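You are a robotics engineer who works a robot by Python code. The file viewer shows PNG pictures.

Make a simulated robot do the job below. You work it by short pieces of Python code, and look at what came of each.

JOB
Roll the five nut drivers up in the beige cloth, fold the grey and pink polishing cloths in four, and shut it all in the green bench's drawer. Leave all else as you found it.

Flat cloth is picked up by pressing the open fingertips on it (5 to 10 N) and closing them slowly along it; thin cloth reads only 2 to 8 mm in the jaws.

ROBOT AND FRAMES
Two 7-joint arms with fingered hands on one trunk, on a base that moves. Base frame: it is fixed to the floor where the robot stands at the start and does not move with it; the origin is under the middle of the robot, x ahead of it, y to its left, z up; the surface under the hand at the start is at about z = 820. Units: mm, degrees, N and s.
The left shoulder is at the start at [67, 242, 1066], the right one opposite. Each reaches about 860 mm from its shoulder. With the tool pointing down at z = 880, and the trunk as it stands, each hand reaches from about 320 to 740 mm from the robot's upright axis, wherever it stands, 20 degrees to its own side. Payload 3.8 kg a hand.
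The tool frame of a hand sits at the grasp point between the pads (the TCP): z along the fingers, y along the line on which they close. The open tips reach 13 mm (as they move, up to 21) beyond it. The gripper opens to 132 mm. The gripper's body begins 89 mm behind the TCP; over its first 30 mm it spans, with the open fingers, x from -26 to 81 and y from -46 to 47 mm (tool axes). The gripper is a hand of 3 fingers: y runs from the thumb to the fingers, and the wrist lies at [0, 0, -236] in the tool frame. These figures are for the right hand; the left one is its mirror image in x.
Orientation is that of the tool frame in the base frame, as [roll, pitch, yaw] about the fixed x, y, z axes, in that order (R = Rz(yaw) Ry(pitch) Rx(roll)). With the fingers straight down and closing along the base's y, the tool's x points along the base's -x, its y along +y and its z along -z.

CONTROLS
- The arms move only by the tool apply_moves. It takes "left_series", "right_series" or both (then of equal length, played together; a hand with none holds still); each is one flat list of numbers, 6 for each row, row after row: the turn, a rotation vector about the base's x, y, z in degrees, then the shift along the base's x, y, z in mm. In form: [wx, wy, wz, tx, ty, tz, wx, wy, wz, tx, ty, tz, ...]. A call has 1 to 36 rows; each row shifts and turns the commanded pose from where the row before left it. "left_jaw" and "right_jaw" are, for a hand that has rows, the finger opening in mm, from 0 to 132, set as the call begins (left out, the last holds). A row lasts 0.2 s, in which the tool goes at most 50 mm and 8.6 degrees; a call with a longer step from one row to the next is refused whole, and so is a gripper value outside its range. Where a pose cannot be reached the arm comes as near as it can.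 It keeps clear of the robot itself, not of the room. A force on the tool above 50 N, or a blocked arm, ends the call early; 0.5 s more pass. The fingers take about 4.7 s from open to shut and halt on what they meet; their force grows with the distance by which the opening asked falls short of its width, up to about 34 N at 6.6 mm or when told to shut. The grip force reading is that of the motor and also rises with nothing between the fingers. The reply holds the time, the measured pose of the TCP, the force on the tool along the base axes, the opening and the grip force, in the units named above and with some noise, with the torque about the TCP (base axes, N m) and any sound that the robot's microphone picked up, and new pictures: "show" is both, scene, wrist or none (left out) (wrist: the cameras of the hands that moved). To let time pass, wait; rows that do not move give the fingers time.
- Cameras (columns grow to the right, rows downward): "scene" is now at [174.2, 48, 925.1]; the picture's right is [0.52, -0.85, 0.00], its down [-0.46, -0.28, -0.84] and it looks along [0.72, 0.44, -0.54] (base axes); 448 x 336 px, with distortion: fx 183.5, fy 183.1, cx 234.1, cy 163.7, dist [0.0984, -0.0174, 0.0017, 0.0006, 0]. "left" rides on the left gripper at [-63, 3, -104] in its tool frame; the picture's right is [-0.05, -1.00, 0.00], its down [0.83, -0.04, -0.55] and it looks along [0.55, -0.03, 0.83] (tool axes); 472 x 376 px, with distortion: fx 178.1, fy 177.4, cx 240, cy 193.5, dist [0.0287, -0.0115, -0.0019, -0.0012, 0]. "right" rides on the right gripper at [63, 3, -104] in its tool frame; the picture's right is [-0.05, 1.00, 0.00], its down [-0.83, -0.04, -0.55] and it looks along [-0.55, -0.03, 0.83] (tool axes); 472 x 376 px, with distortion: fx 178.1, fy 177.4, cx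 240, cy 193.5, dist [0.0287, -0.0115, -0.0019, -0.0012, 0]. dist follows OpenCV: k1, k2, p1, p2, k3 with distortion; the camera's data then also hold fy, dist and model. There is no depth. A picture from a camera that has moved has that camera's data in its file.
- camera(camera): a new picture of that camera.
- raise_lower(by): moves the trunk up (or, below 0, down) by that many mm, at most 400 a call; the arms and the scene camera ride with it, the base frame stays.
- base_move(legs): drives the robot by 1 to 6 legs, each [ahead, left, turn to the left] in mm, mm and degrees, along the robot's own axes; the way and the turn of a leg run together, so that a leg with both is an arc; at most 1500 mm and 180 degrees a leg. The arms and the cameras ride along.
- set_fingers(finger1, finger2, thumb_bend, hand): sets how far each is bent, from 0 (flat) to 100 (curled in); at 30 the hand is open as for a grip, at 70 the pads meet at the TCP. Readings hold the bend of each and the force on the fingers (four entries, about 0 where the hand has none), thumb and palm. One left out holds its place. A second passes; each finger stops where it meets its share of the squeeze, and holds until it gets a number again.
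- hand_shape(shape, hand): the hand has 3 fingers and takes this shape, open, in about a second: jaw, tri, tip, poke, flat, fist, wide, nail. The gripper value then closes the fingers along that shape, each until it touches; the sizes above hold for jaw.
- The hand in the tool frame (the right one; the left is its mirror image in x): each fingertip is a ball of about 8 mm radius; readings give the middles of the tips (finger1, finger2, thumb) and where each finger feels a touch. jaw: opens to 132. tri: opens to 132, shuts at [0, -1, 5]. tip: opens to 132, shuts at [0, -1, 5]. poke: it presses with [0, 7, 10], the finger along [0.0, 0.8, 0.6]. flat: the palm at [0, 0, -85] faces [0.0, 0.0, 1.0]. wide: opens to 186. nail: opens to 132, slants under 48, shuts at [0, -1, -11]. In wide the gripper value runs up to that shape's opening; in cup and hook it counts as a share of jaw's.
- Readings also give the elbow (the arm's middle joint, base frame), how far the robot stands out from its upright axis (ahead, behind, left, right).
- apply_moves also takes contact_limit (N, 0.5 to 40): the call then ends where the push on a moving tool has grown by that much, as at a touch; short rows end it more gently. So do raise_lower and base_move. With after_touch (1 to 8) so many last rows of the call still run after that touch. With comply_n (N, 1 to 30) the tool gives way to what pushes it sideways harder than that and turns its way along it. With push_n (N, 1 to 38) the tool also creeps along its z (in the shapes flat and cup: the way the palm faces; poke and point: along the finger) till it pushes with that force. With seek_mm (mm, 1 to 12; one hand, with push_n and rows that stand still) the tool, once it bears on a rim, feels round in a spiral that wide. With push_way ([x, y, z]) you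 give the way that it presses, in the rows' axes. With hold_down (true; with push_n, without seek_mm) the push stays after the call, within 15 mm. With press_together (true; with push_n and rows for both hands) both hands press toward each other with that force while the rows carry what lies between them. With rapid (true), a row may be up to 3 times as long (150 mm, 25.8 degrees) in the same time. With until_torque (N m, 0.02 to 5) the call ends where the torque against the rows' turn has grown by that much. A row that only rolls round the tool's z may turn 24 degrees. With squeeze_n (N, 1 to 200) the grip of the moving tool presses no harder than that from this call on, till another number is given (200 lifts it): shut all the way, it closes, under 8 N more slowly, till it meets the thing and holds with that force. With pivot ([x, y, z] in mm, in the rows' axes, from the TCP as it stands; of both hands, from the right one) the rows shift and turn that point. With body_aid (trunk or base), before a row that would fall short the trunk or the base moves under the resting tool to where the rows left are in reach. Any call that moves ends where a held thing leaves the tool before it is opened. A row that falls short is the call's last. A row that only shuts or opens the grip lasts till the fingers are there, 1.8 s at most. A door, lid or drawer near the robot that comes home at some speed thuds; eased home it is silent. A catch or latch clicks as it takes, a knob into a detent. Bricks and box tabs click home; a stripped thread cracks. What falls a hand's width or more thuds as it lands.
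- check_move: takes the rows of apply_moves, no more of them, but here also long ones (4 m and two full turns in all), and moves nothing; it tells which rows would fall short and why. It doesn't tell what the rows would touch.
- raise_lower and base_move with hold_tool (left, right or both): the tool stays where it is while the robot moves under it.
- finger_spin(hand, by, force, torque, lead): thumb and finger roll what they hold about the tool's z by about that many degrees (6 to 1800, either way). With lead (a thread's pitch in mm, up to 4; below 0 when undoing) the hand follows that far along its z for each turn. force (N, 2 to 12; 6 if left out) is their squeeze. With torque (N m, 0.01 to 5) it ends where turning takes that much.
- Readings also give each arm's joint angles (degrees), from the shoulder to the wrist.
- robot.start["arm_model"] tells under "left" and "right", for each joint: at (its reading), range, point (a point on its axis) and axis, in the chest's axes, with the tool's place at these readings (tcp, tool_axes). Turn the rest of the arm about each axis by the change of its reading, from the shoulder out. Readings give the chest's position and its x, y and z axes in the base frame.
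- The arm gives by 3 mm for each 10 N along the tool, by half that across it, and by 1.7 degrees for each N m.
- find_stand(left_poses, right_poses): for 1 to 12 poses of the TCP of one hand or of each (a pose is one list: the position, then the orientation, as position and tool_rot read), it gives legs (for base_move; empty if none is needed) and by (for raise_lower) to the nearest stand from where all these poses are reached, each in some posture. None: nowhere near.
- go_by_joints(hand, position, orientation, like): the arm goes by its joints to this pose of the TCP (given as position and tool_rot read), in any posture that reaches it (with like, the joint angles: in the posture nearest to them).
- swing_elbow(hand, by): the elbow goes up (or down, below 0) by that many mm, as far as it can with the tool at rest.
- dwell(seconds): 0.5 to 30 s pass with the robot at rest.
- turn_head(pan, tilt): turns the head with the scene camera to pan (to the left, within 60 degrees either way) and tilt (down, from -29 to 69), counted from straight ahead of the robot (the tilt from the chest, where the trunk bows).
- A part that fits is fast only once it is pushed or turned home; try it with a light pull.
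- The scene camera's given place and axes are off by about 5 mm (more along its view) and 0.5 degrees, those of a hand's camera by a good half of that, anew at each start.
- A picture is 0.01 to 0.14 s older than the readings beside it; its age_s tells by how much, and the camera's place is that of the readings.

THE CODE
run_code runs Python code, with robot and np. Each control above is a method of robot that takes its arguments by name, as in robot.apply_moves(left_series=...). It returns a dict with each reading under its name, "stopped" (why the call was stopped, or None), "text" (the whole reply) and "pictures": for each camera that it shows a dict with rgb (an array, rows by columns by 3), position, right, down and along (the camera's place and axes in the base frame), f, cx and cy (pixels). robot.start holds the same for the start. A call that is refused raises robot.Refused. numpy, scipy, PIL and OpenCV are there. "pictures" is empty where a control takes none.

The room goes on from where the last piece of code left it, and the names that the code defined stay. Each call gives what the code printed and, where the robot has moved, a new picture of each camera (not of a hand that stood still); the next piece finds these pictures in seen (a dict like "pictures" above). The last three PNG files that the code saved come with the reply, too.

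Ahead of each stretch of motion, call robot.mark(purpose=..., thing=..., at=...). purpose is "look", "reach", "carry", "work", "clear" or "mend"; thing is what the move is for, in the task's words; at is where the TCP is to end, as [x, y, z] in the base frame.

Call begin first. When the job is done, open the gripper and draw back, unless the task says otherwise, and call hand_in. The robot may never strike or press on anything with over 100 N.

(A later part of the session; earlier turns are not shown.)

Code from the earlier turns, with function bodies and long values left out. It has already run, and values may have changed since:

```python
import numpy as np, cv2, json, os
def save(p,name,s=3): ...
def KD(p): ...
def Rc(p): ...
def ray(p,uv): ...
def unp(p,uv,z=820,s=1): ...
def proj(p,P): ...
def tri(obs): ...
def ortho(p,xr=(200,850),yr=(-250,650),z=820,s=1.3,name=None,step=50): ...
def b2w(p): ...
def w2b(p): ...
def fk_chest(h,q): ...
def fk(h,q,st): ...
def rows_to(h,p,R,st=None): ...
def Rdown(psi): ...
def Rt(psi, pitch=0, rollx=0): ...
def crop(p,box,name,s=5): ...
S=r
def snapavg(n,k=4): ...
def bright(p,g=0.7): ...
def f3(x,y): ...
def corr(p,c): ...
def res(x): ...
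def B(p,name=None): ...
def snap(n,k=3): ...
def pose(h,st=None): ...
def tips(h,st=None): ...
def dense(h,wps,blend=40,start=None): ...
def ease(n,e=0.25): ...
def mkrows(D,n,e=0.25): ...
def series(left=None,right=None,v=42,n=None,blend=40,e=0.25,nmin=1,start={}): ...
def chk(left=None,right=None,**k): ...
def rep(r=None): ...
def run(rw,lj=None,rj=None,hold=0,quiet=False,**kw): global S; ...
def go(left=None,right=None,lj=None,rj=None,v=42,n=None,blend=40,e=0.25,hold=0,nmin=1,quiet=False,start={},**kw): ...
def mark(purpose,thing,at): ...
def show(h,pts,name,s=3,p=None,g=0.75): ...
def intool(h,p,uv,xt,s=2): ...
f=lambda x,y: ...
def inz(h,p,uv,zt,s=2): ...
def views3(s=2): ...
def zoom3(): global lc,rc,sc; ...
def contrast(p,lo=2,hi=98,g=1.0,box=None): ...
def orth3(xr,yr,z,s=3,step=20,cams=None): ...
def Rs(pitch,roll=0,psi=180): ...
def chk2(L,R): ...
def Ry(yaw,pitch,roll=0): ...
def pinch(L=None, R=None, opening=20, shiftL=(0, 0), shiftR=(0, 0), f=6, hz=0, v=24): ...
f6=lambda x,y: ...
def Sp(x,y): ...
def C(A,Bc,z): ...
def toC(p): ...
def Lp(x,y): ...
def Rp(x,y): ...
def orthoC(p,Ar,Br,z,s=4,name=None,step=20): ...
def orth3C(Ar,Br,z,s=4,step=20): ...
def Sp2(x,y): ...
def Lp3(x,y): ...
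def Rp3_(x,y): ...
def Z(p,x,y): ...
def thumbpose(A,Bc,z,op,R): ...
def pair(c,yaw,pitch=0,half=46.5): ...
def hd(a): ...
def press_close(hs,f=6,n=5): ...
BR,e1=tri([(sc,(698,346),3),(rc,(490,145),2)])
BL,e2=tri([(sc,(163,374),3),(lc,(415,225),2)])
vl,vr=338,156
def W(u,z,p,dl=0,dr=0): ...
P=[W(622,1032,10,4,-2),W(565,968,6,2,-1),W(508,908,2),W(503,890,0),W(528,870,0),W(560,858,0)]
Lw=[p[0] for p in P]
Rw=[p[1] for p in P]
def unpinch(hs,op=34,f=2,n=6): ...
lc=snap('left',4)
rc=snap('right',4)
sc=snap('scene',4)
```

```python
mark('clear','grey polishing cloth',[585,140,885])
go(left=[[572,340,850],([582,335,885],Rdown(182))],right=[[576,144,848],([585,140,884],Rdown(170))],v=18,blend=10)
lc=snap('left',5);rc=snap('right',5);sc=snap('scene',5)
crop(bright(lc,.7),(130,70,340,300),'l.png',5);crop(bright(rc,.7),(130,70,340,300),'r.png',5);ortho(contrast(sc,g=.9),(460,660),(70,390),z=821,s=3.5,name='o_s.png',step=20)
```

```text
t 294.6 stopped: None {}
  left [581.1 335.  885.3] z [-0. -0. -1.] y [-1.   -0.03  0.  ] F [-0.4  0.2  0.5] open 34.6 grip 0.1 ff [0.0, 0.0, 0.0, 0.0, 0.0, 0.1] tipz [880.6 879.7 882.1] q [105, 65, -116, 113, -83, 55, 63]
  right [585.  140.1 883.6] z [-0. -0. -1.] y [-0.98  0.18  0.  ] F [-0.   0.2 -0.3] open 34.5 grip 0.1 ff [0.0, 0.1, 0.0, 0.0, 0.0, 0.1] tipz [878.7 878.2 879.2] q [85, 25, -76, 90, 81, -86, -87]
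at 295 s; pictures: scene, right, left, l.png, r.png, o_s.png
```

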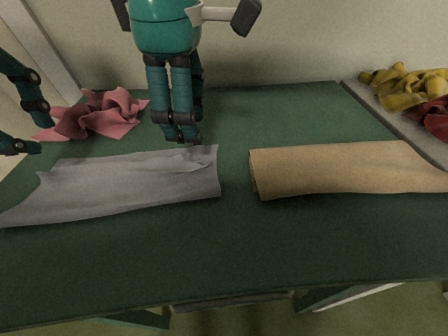

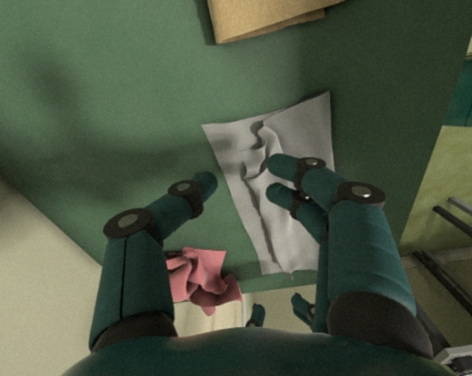

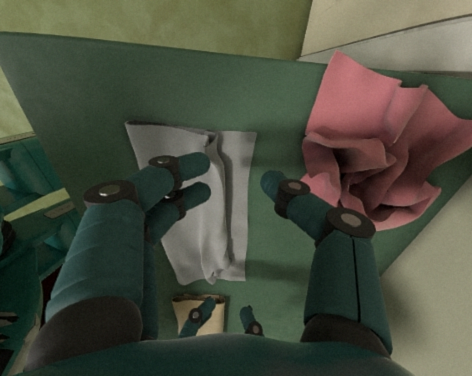

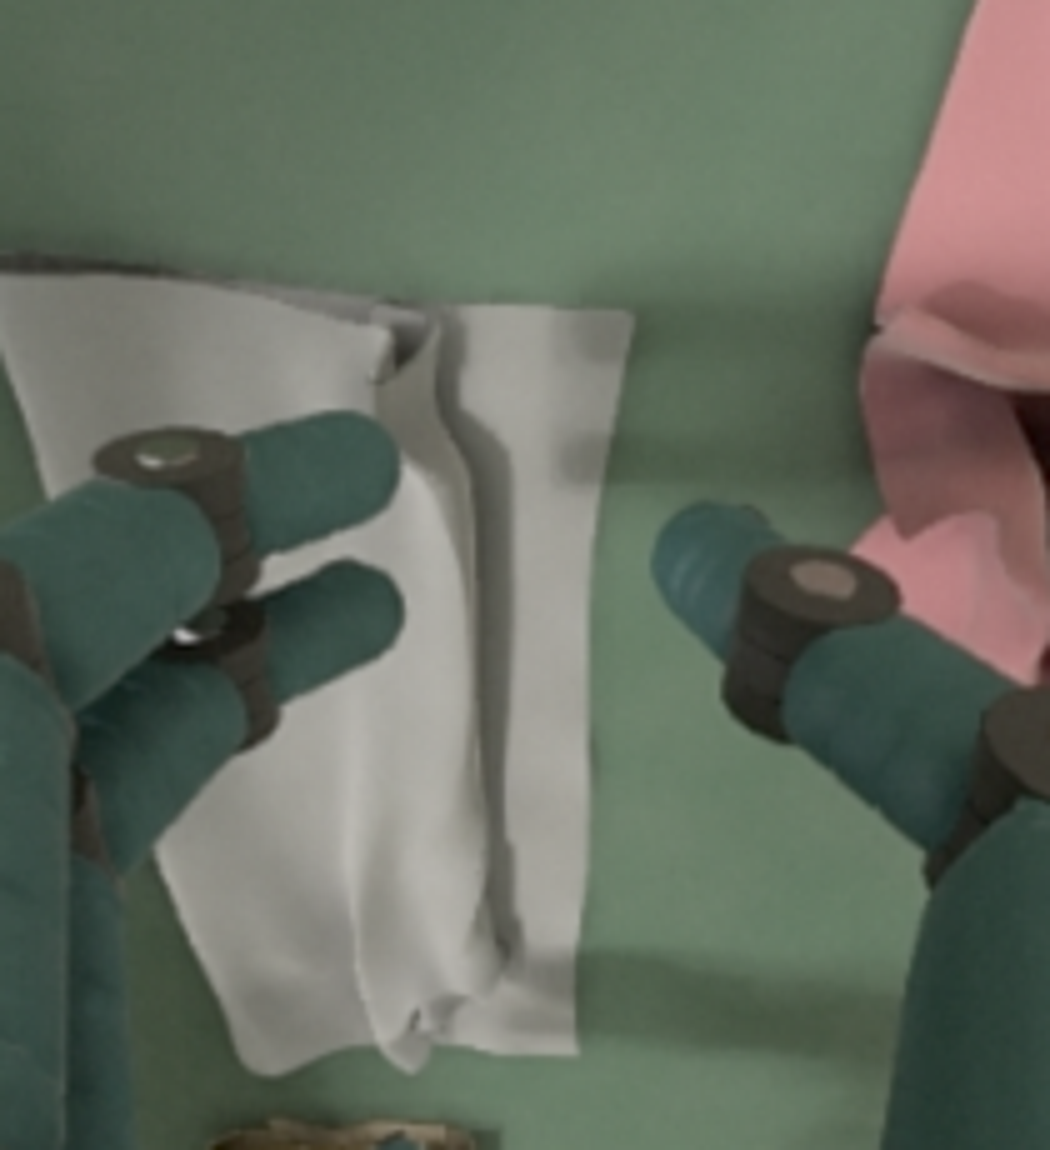

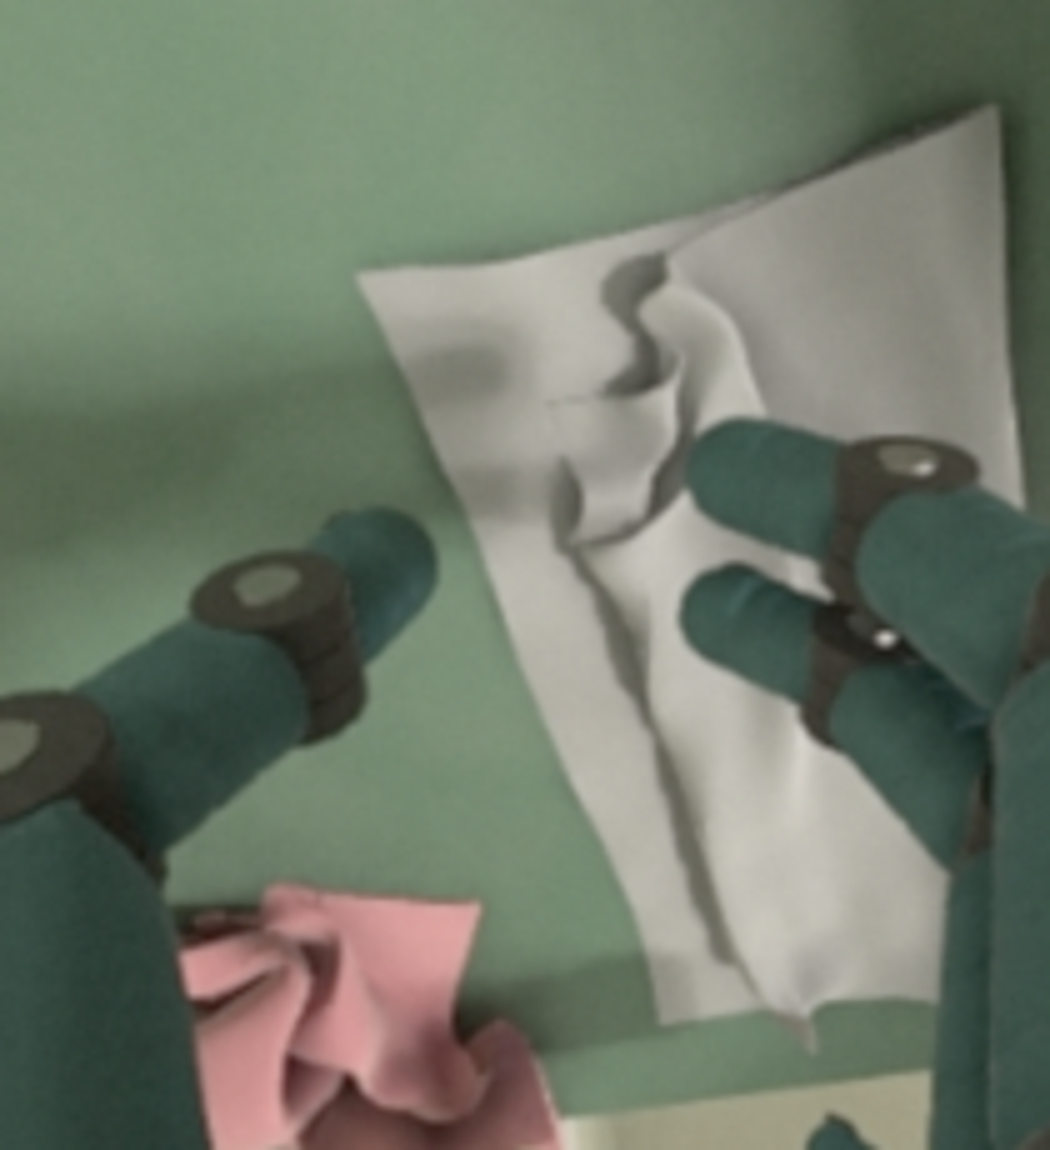

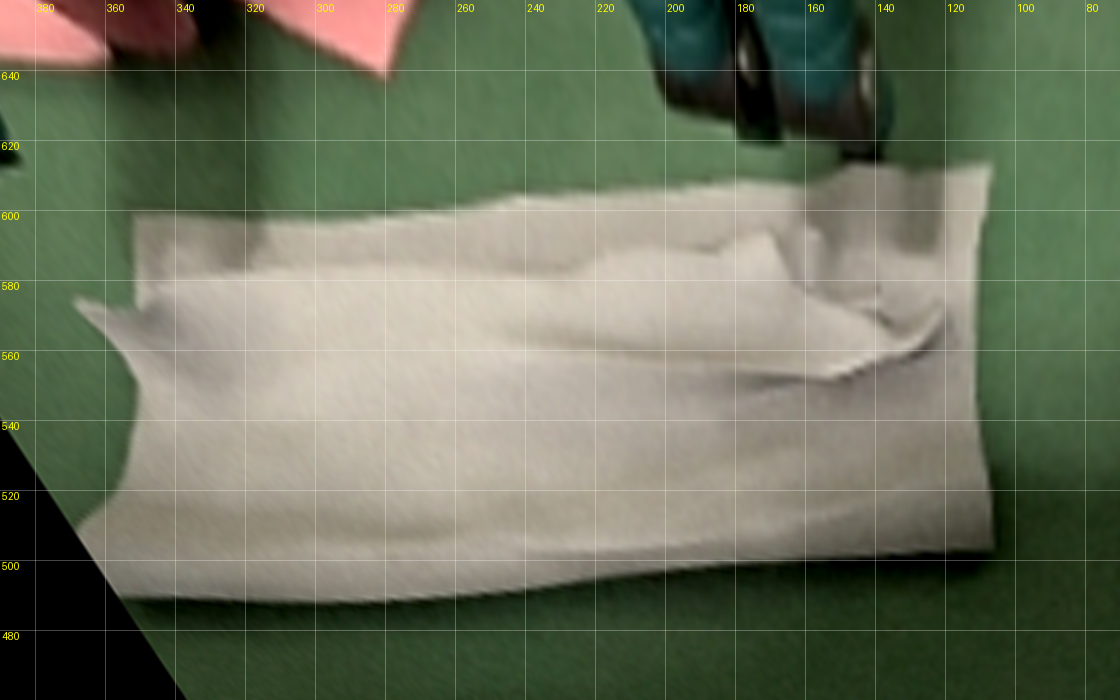

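```python
mark('mend','grey polishing cloth',[508,135,834])
Lw=[([510,331,880],Rdown(184)),[492,330,862]];Rw=[([525,136,879],Rdown(183)),([508,135,861],Rdown(184))]
print(chk(Lw,Rw,v=26,blend=15))
go(left=Lw,right=Rw,lj=19,rj=19,v=26,blend=15)
lc=snap('left',5);rc=snap('right',5);sc=snap('scene',5)
orth3((440,640),(80,390),824,3.5,20)
```

```text
every row is in reach
t 296.1 stopped: None {}
  left [492.6 329.6 862. ] z [ 0. -0. -1.] y [-1.   -0.07 -0.  ] F [-0.1 -0.1  0.7] open 19.9 grip 0.0 ff [0.0, 0.0, 0.0, 0.1, 0.1, 0.0] tipz [856.2 857.6 858.3] q [104, 68, -120, 130, -100, 52, 85]
  right [507.9 135.  861.3] z [ 0.  0. -1.] y [-1.   -0.07 -0.  ] F [-0.   0.3  0. ] open 18.6 grip 0.0 ff [0.0, 0.0, 0.1, 0.0, 0.0, 0.1] tipz [856.5 855.6 857.3] q [82, 26, -79, 106, 77, -85, -87]
at 296 s; pictures: scene, right, left, o_l.png, o_r.png, o_s.png
```

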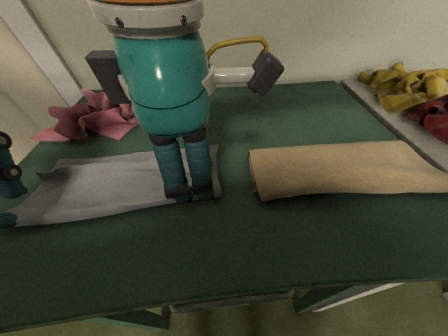

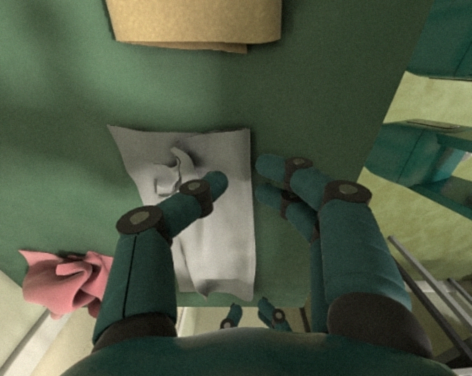

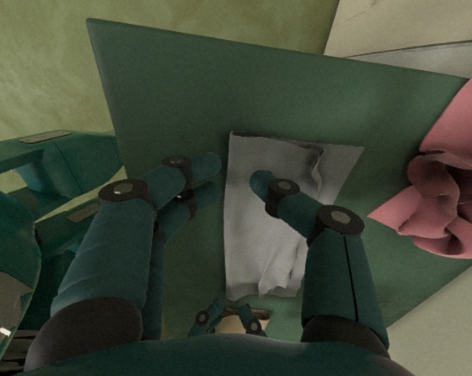

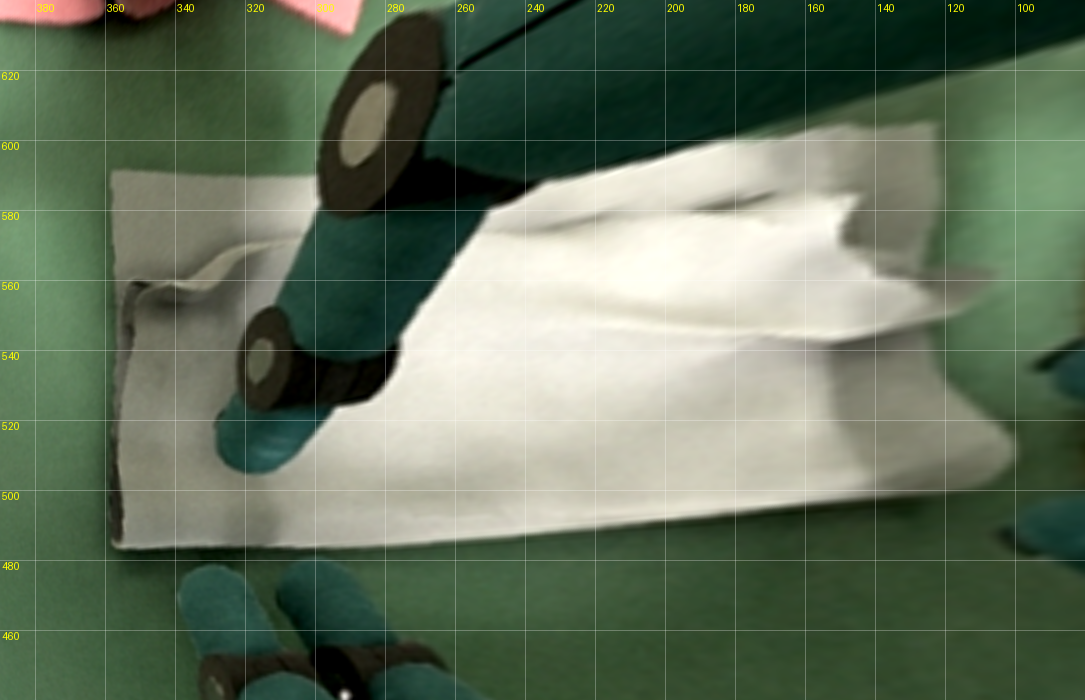

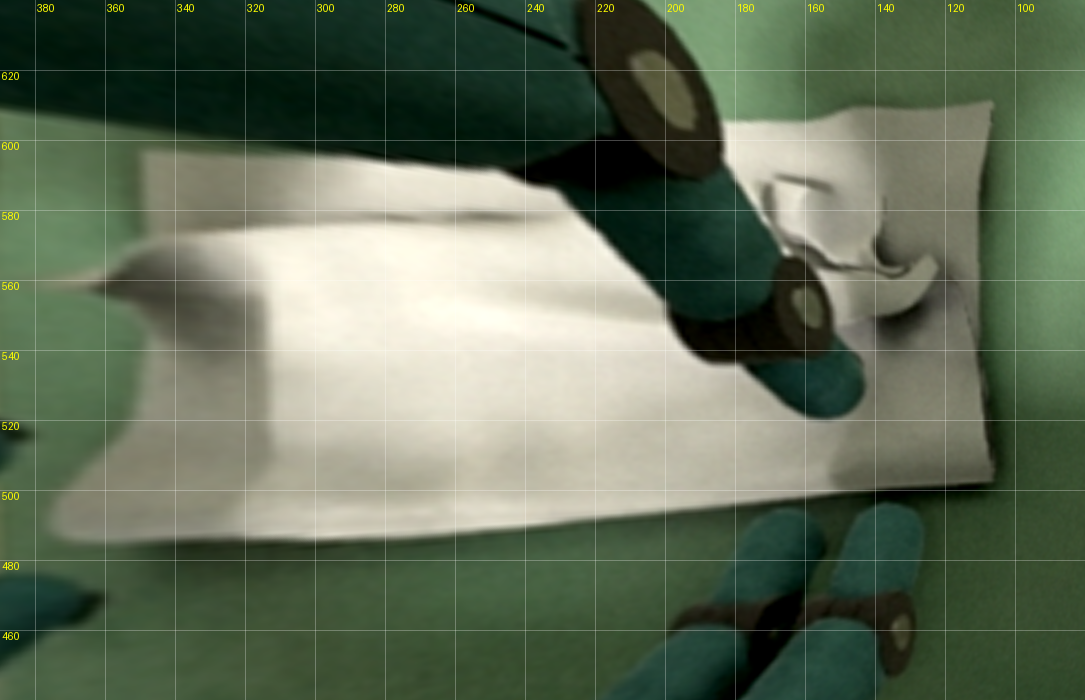

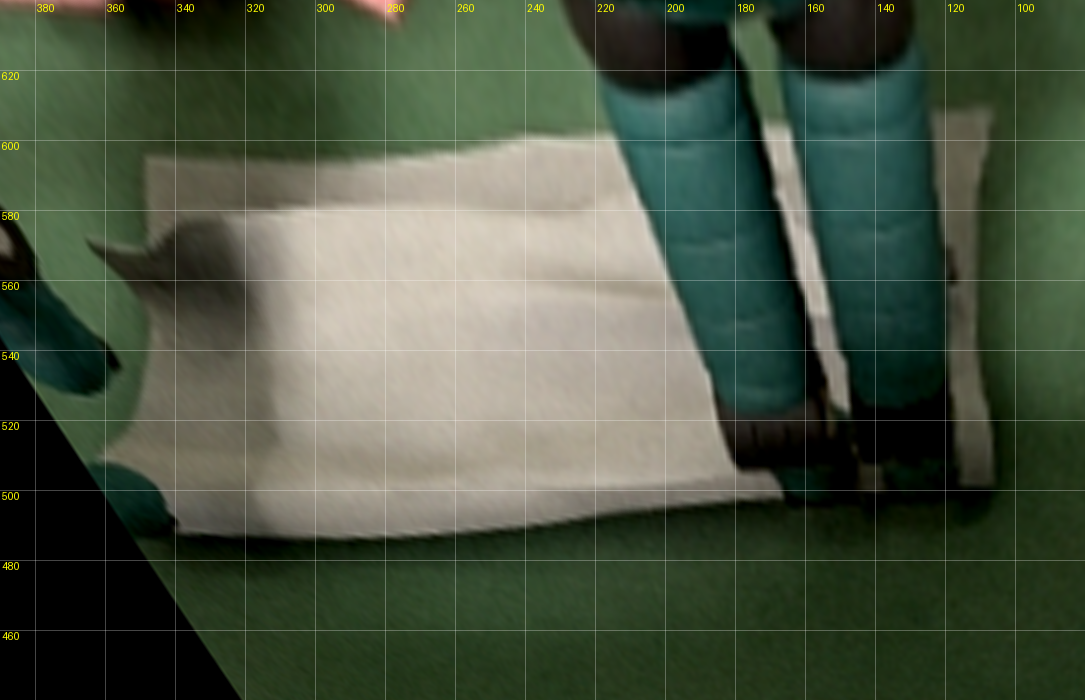

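```python
Rg=Rt(184,1.5)
go(left=[([490.5,330,834],Rg)],right=[([508,135,832.3],Rg)],v=12)
n=5
run({h:np.tile(np.r_[0,0,0,b2w(hd(184)*8/n)],(n,1)) for h in('left','right')},lj=0,rj=0,squeeze_n=10,hold=2)
print(S['left_fingertips'],S['right_fingertips'])
lc=snap('left',4);rc=snap('right',4)
crop(bright(lc,.6),(150,110,340,280),'l.png',5);crop(bright(rc,.6),(140,110,330,280),'r.png',5)
```

```text
t 297.2 stopped: None {}
  left [490.3 330.2 833.9] z [ 0.02 -0.   -1.  ] y [-1.   -0.07 -0.02] F [-0.1  0.4  1.1] open 19.9 grip 0.1 ff [0.0, 0.0, 0.0, 0.1, 0.0, 0.0] tipz [827.8 829.2 830.6] q [101, 66, -122, 130, -107, 49, 90]
  right [508.2 135.1 832.6] z [ 0.02 -0.   -1.  ] y [-1.   -0.07 -0.02] F [0.3 0.5 2. ] open 18.6 grip 0.1 ff [0.0, 0.0, 0.0, 0.0, 0.1, 0.0] tipz [827.6 826.5 828.2] q [81, 25, -82, 105, 73, -82, -87]
t 298.7 stopped: None {}
  left [482.3 329.3 833.9] z [ 0.02 -0.   -1.  ] y [-1.   -0.07 -0.02] F [ 0.7 -0.4  4.1] open 0.0 grip 10.6 ff [0.0, 0.0, 0.0, 0.1, 0.0, 0.0] tipz [827.2 828.2 830. ] q [100, 66, -122, 132, -108, 50, 92]
  right [500.9 134.9 833.3] z [ 0.02 -0.   -1.  ] y [-1.   -0.07 -0.02] F [0.3 1.7 4.7] open 0.0 grip 9.8 ff [0.0, 0.0, 0.1, 0.1, 0.1, 0.0] tipz [827.1 827.4 828.7] q [81, 25, -83, 106, 73, -82, -86]
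[[-12.1, 4.0, 6.5], [12.1, 3.1, 5.7], [-0.5, -8.2, 4.1]] [[11.6, 4.6, 6.1], [-12.4, 3.9, 5.8], [0.0, -8.9, 4.8]]
at 299 s; pictures: scene, right, left, l.png, r.png
```

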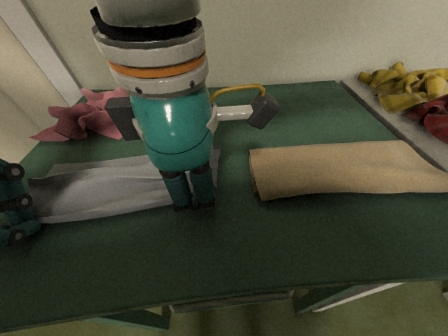

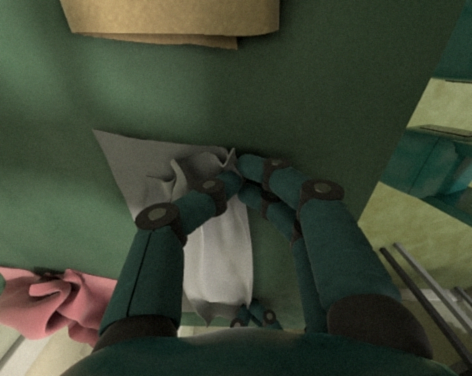

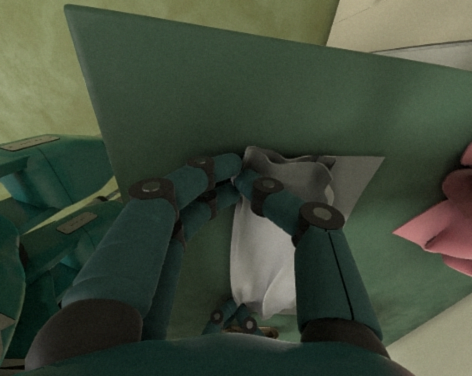

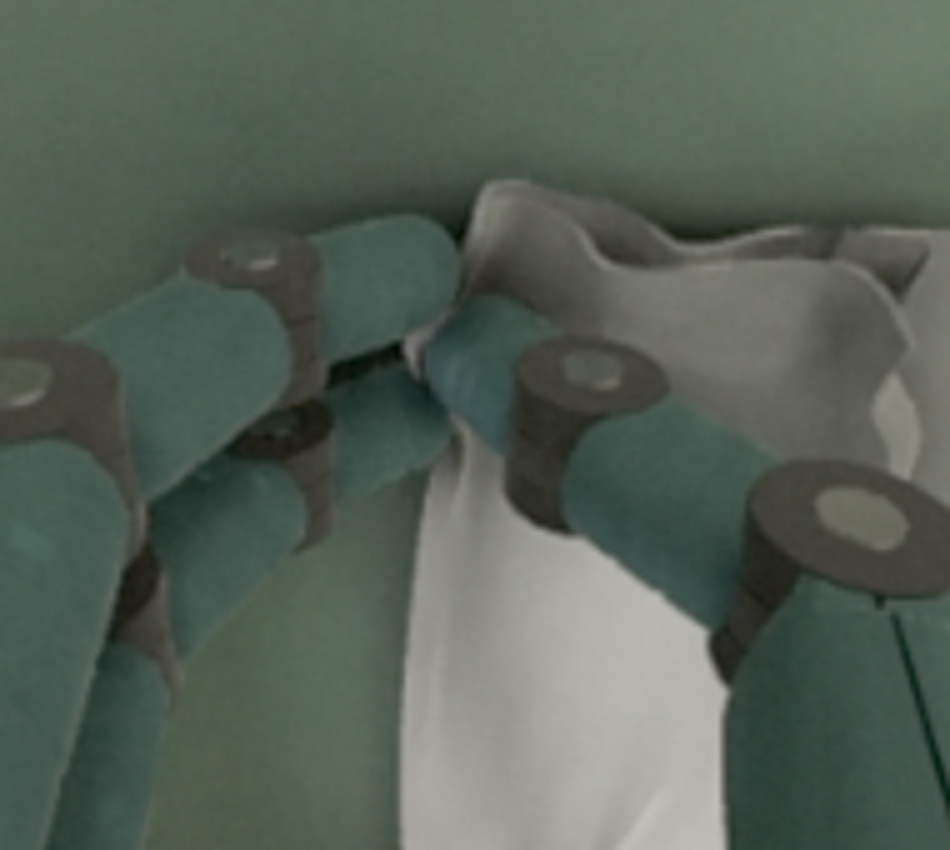

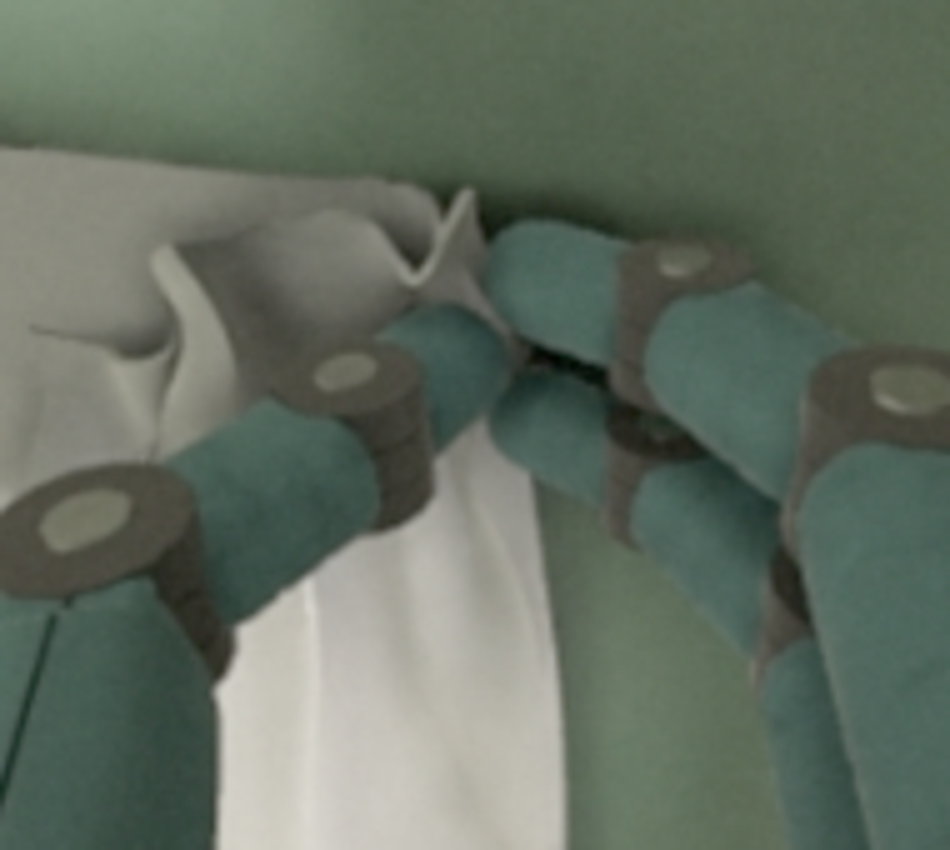

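```python
R0=Rdown(180)
Lw=[([505,328,880],Rdown(183)),([570,327,945],R0),[612,327,968]];Rw=[([518,136,879],Rdown(183)),([574,136,944],R0),[612,136,967]]
go(left=Lw,right=Rw,v=22,blend=30)
print(S['left_fingertips'],S['right_fingertips'])
lc=snap('left',4);rc=snap('right',4);sc=snap('scene',4)
crop(bright(lc,.6),(150,90,340,320),'l.png',4);crop(bright(rc,.6),(140,90,330,320),'r.png',4);crop(bright(sc,.6),(0,0,260,170),'s.png',5)
```

```text
t 301.4 stopped: None {}
  left [611.5 326.7 968.2] z [-0.  0. -1.] y [-1. -0.  0.] F [-0.2 -0.3  0.6] open 0.0 grip 10.1 ff [0.0, 0.1, 0.1, 0.1, 0.0, 0.0] tipz [961.7 962.5 964.1] q [112, 66, -111, 107, -72, 65, 54]
  right [611.2 135.2 966.7] z [ 0.   -0.01 -1.  ] y [-1. -0. -0.] F [-0.2  0.2 -0.1] open 0.0 grip 10.1 ff [0.1, 0.0, 0.0, 0.0, 0.0, 0.0] tipz [960.6 961.9 962.7] q [93, 27, -71, 87, 89, -92, -102]
[[-12.1, 4.0, 6.5], [12.1, 3.1, 5.7], [-0.5, -8.2, 4.1]] [[11.6, 4.7, 6.2], [-11.8, 3.8, 4.7], [0.1, -7.9, 4.0]]
at 303 s; pictures: scene, right, left, l.png, r.png, s.png
```

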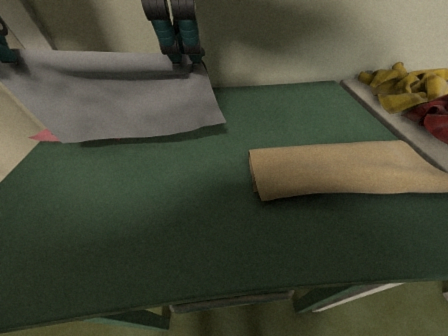

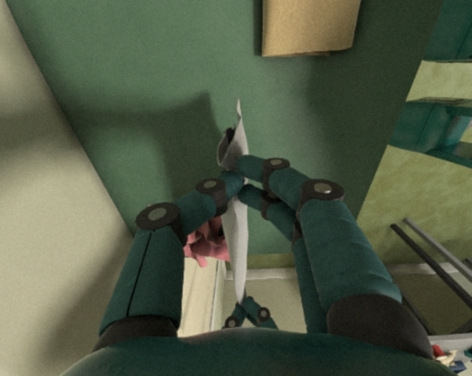

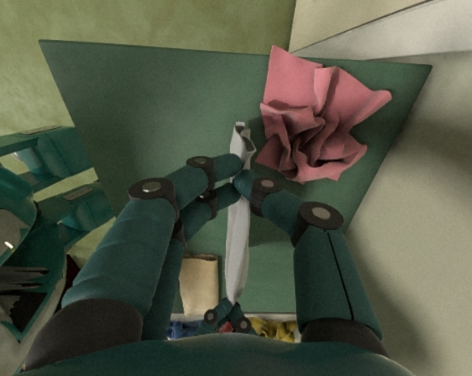

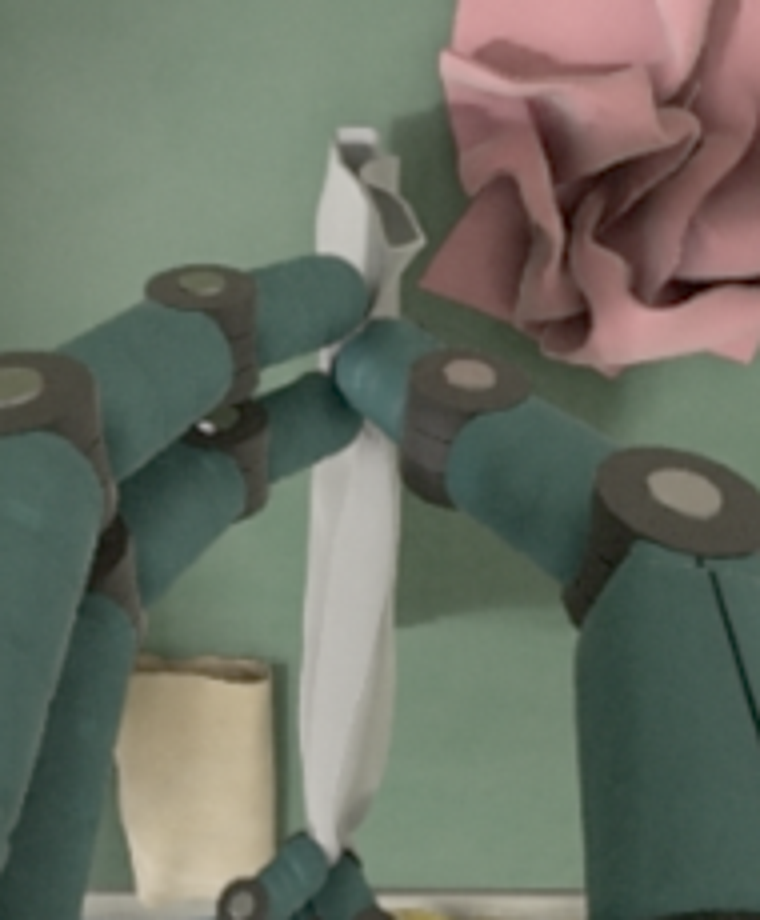

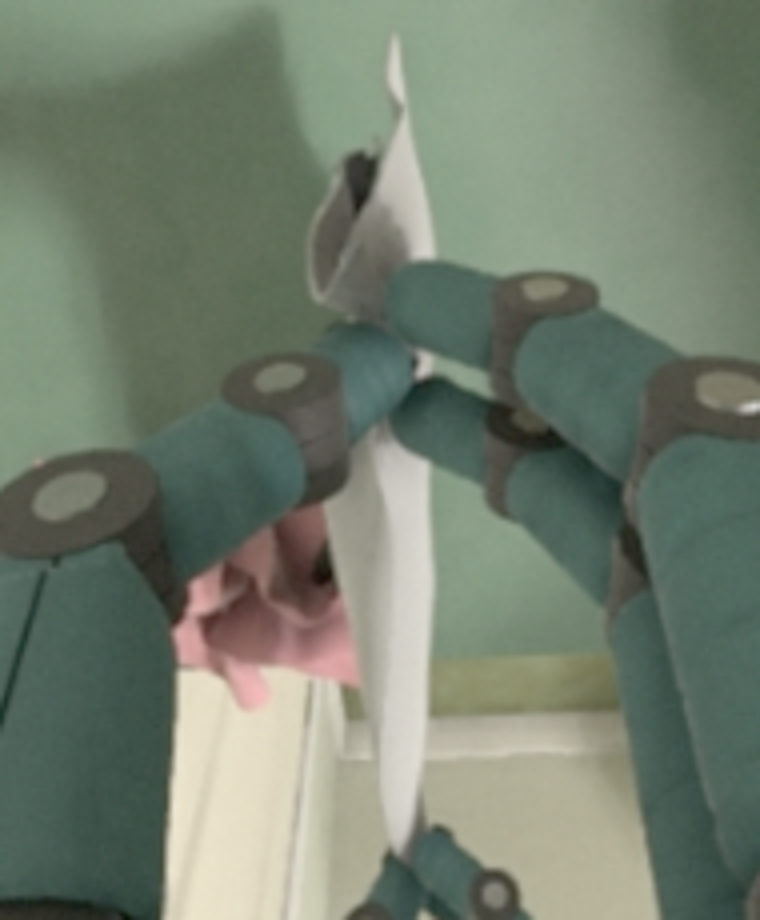

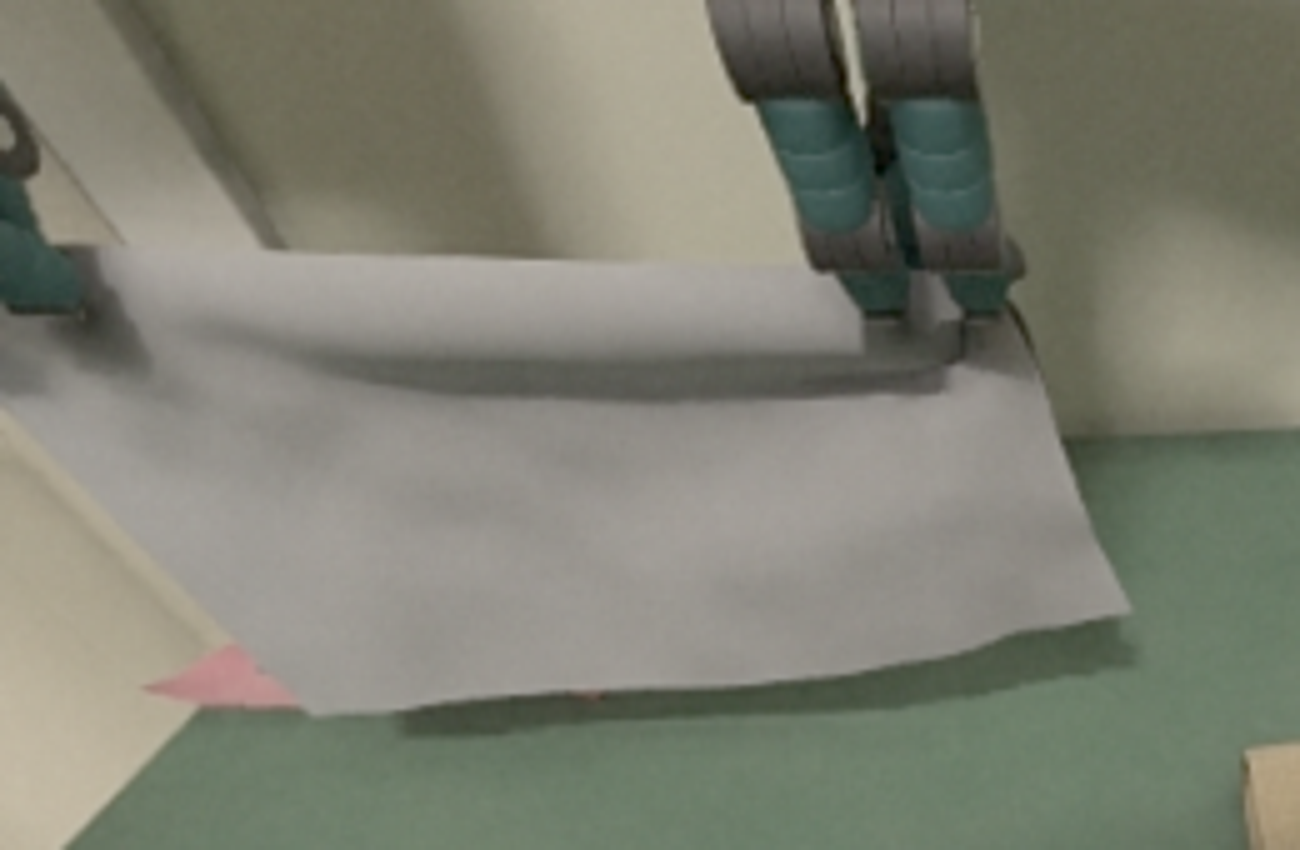

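```python
lc=snap('left',10);rc=snap('right',10)
crop(bright(lc,.6),(210,110,280,180),'l.png',12);crop(bright(rc,.6),(200,90,270,180),'r.png',11)
print(tri([(sc,(1131,611),5),(rc,(140+394/4,90+33/4),1)]),tri([(sc,(312,714),5),(lc,(150+377/4,90+130/4),1)]))
```

```text
(array([612.49,  91.63, 866.45]), [np.float64(0.23775039930667333), np.float64(0.2377503993066958)]) (array([617.  , 344.11, 838.64]), [np.float64(1.5221172762370152), np.float64(1.5221172762369435)])
at 303 s; pictures: l.png, r.png
```

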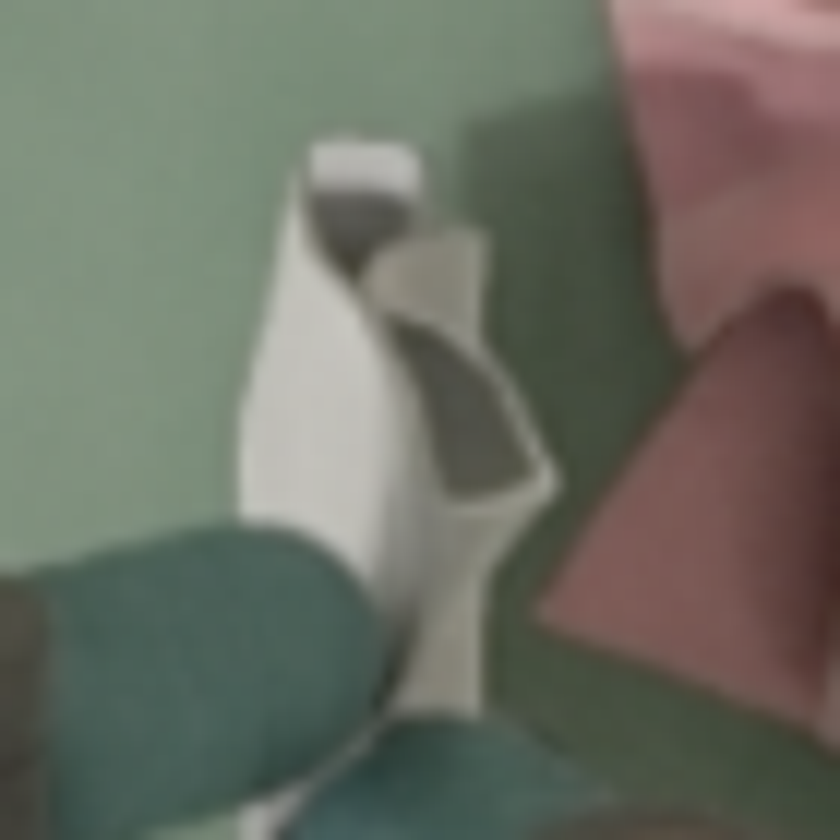

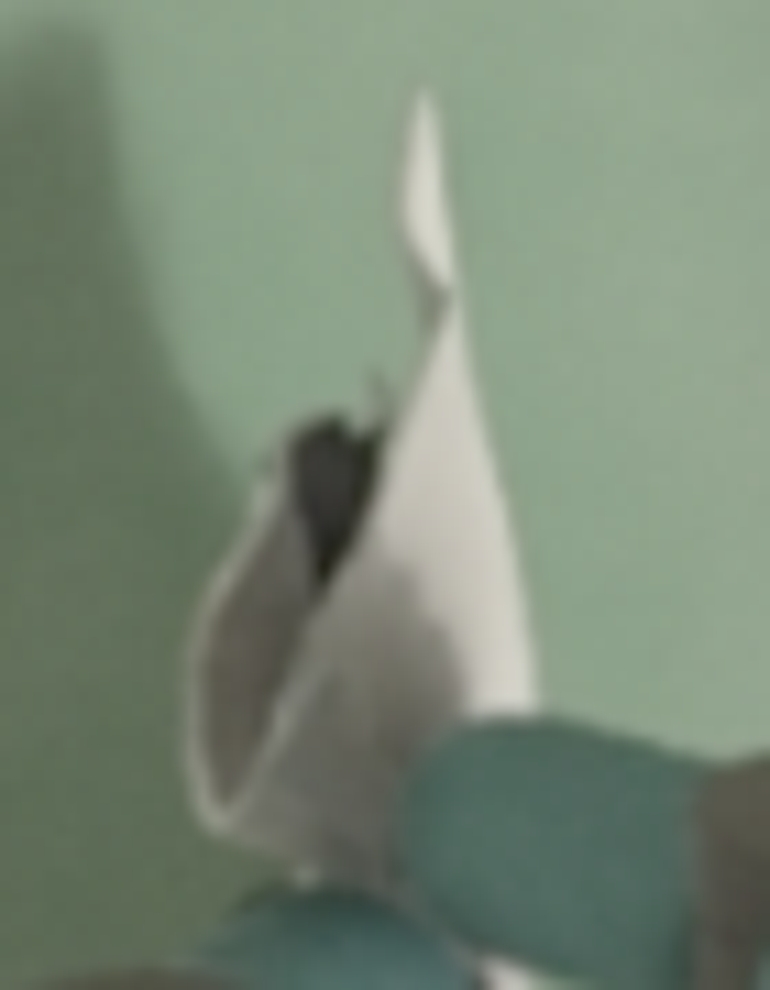

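```python
def laydown(path,vl,vr,v=18,blend=20,yaw=0,dul=0):
    Lw=[([u+dul,vl,z+1],Ry(yaw,p)) for u,z,p in path];Rw=[([u,vr,z],Ry(yaw,p)) for u,z,p in path]
    c=chk(Lw,Rw,v=v,blend=blend); print(c); assert c.startswith('every')
    go(left=Lw,right=Rw,v=v,blend=blend,quiet=True)
def letgo(du=-16,dz=6,op=26,n=5):
    go(left=[pose('left')[0]+[du,0,dz]],right=[pose('right')[0]+[du,0,dz]],lj=op,rj=op,n=n,e=0.05,quiet=True)
mark('mend','grey polishing cloth',[500,136,840])
laydown([(618,948,2),(565,890,10),(520,850,18),(498,841,20)],327,136)
letgo()
go(left=[([500,325,895],Ry(0,8))],right=[([500,138,894],Ry(0,8))],v=20)
lc=snap('left',5);rc=snap('right',5);sc=snap('scene',5)
orth3((440,660),(70,390),822,3.5,20)
```

```text
every row is in reach
t 309.9 stopped: None {}
  left [499.3 323.9 895.7] z [ 0.14  0.   -0.99] y [-0.99  0.   -0.14] F [-0.3  0.1  0.5] open 26.3 grip 0.1 ff [0.1, 0.1, 0.0, 0.0, 0.0, 0.0] tipz [887.7 887.8 894.2] q [34, 49, -26, 136, -121, 115, 65]
  right [499.8 137.8 894.4] z [ 0.15  0.   -0.99] y [-0.99  0.   -0.15] F [-0.1  0.3  0. ] open 26.4 grip 0.0 ff [0.0, 0.1, 0.0, 0.0, 0.1, 0.1] tipz [886.1 886.7 893.6] q [86, 26, -79, 115, 72, -88, -74]
at 310 s; pictures: scene, right, left, o_l.png, o_r.png, o_s.png
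```

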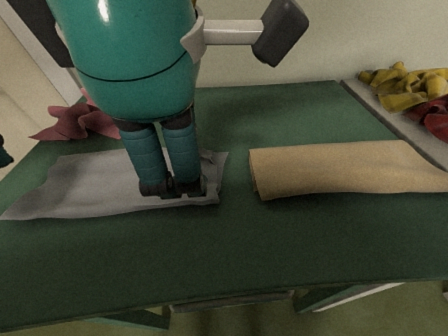

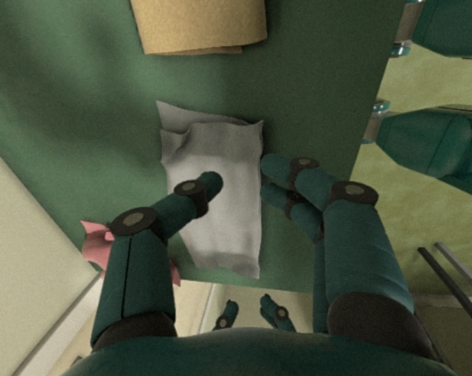

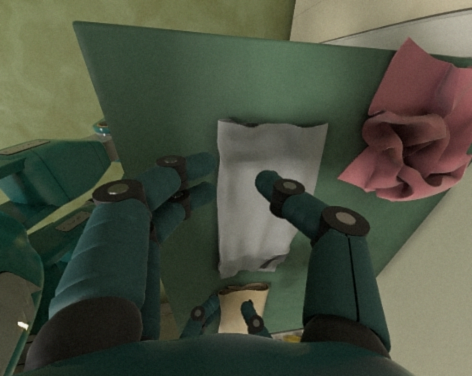

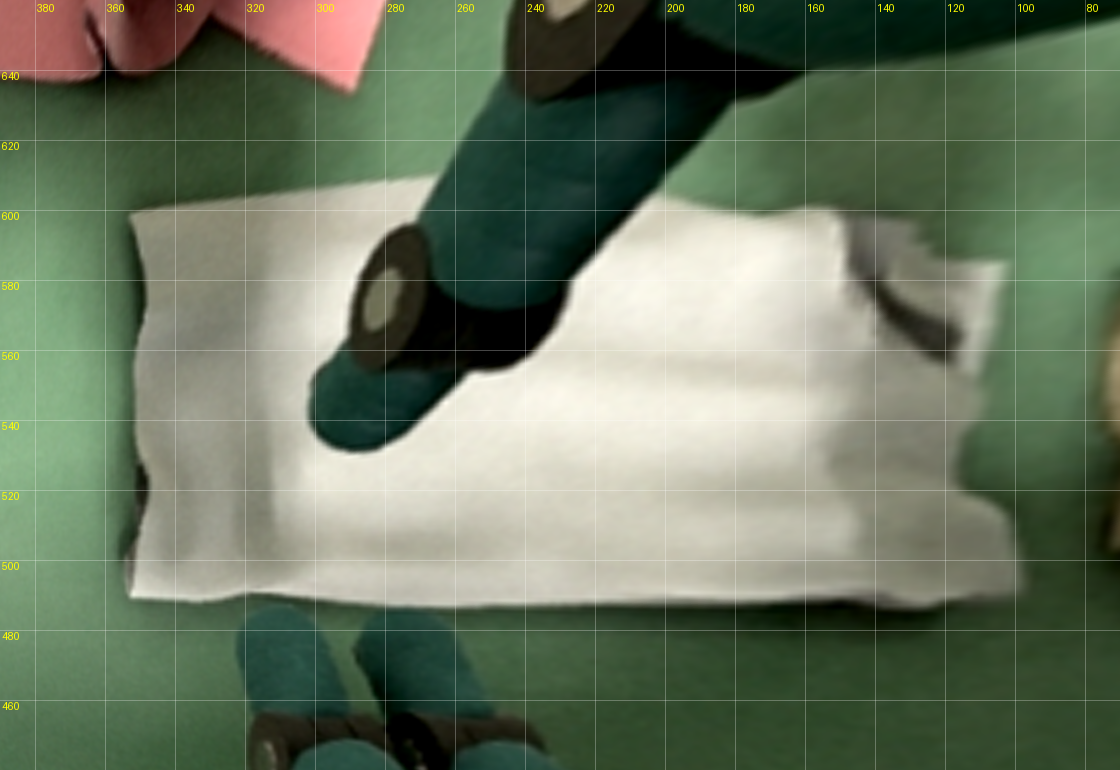

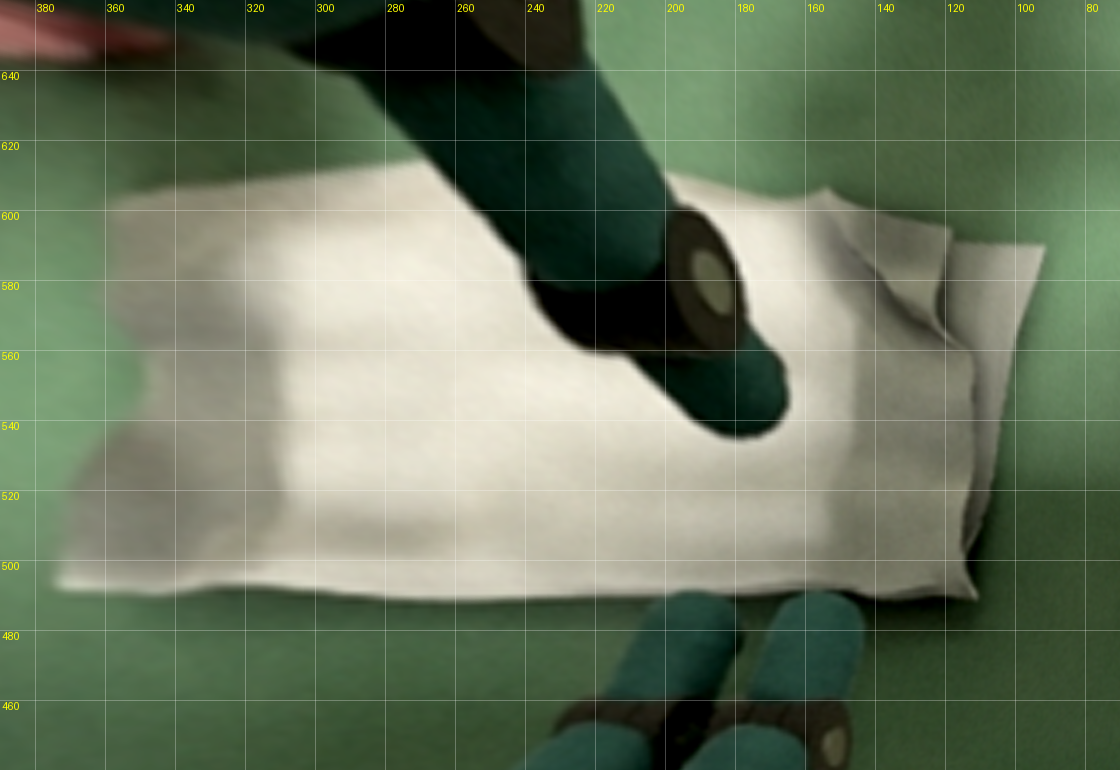

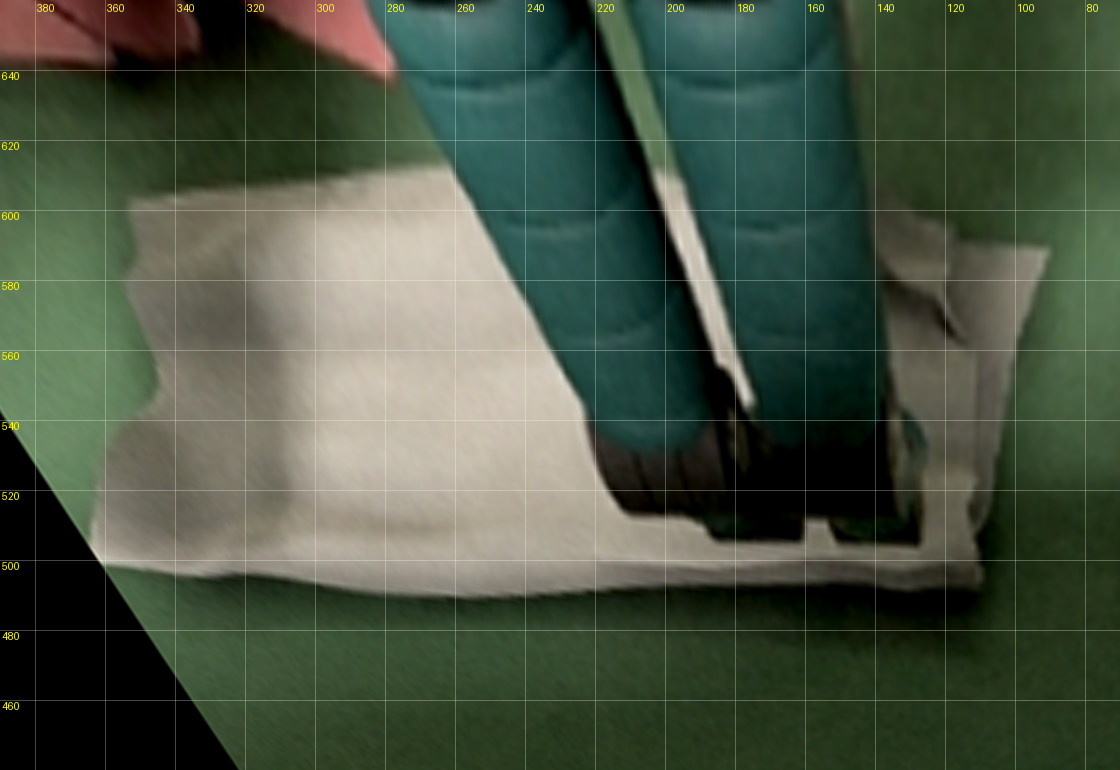

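```python
rc=snap('right',12);sc=snap('scene',12);lc=snap('left',12)
crop(contrast(rc,g=.8),(150,90,280,180),'r.png',9);crop(contrast(sc,g=.8),(150,135,245,215),'s.png',10);crop(contrast(lc,g=.8),(205,235,305,290),'l.png',10)
```

```text
at 310 s; pictures: r.png, s.png, l.png
```

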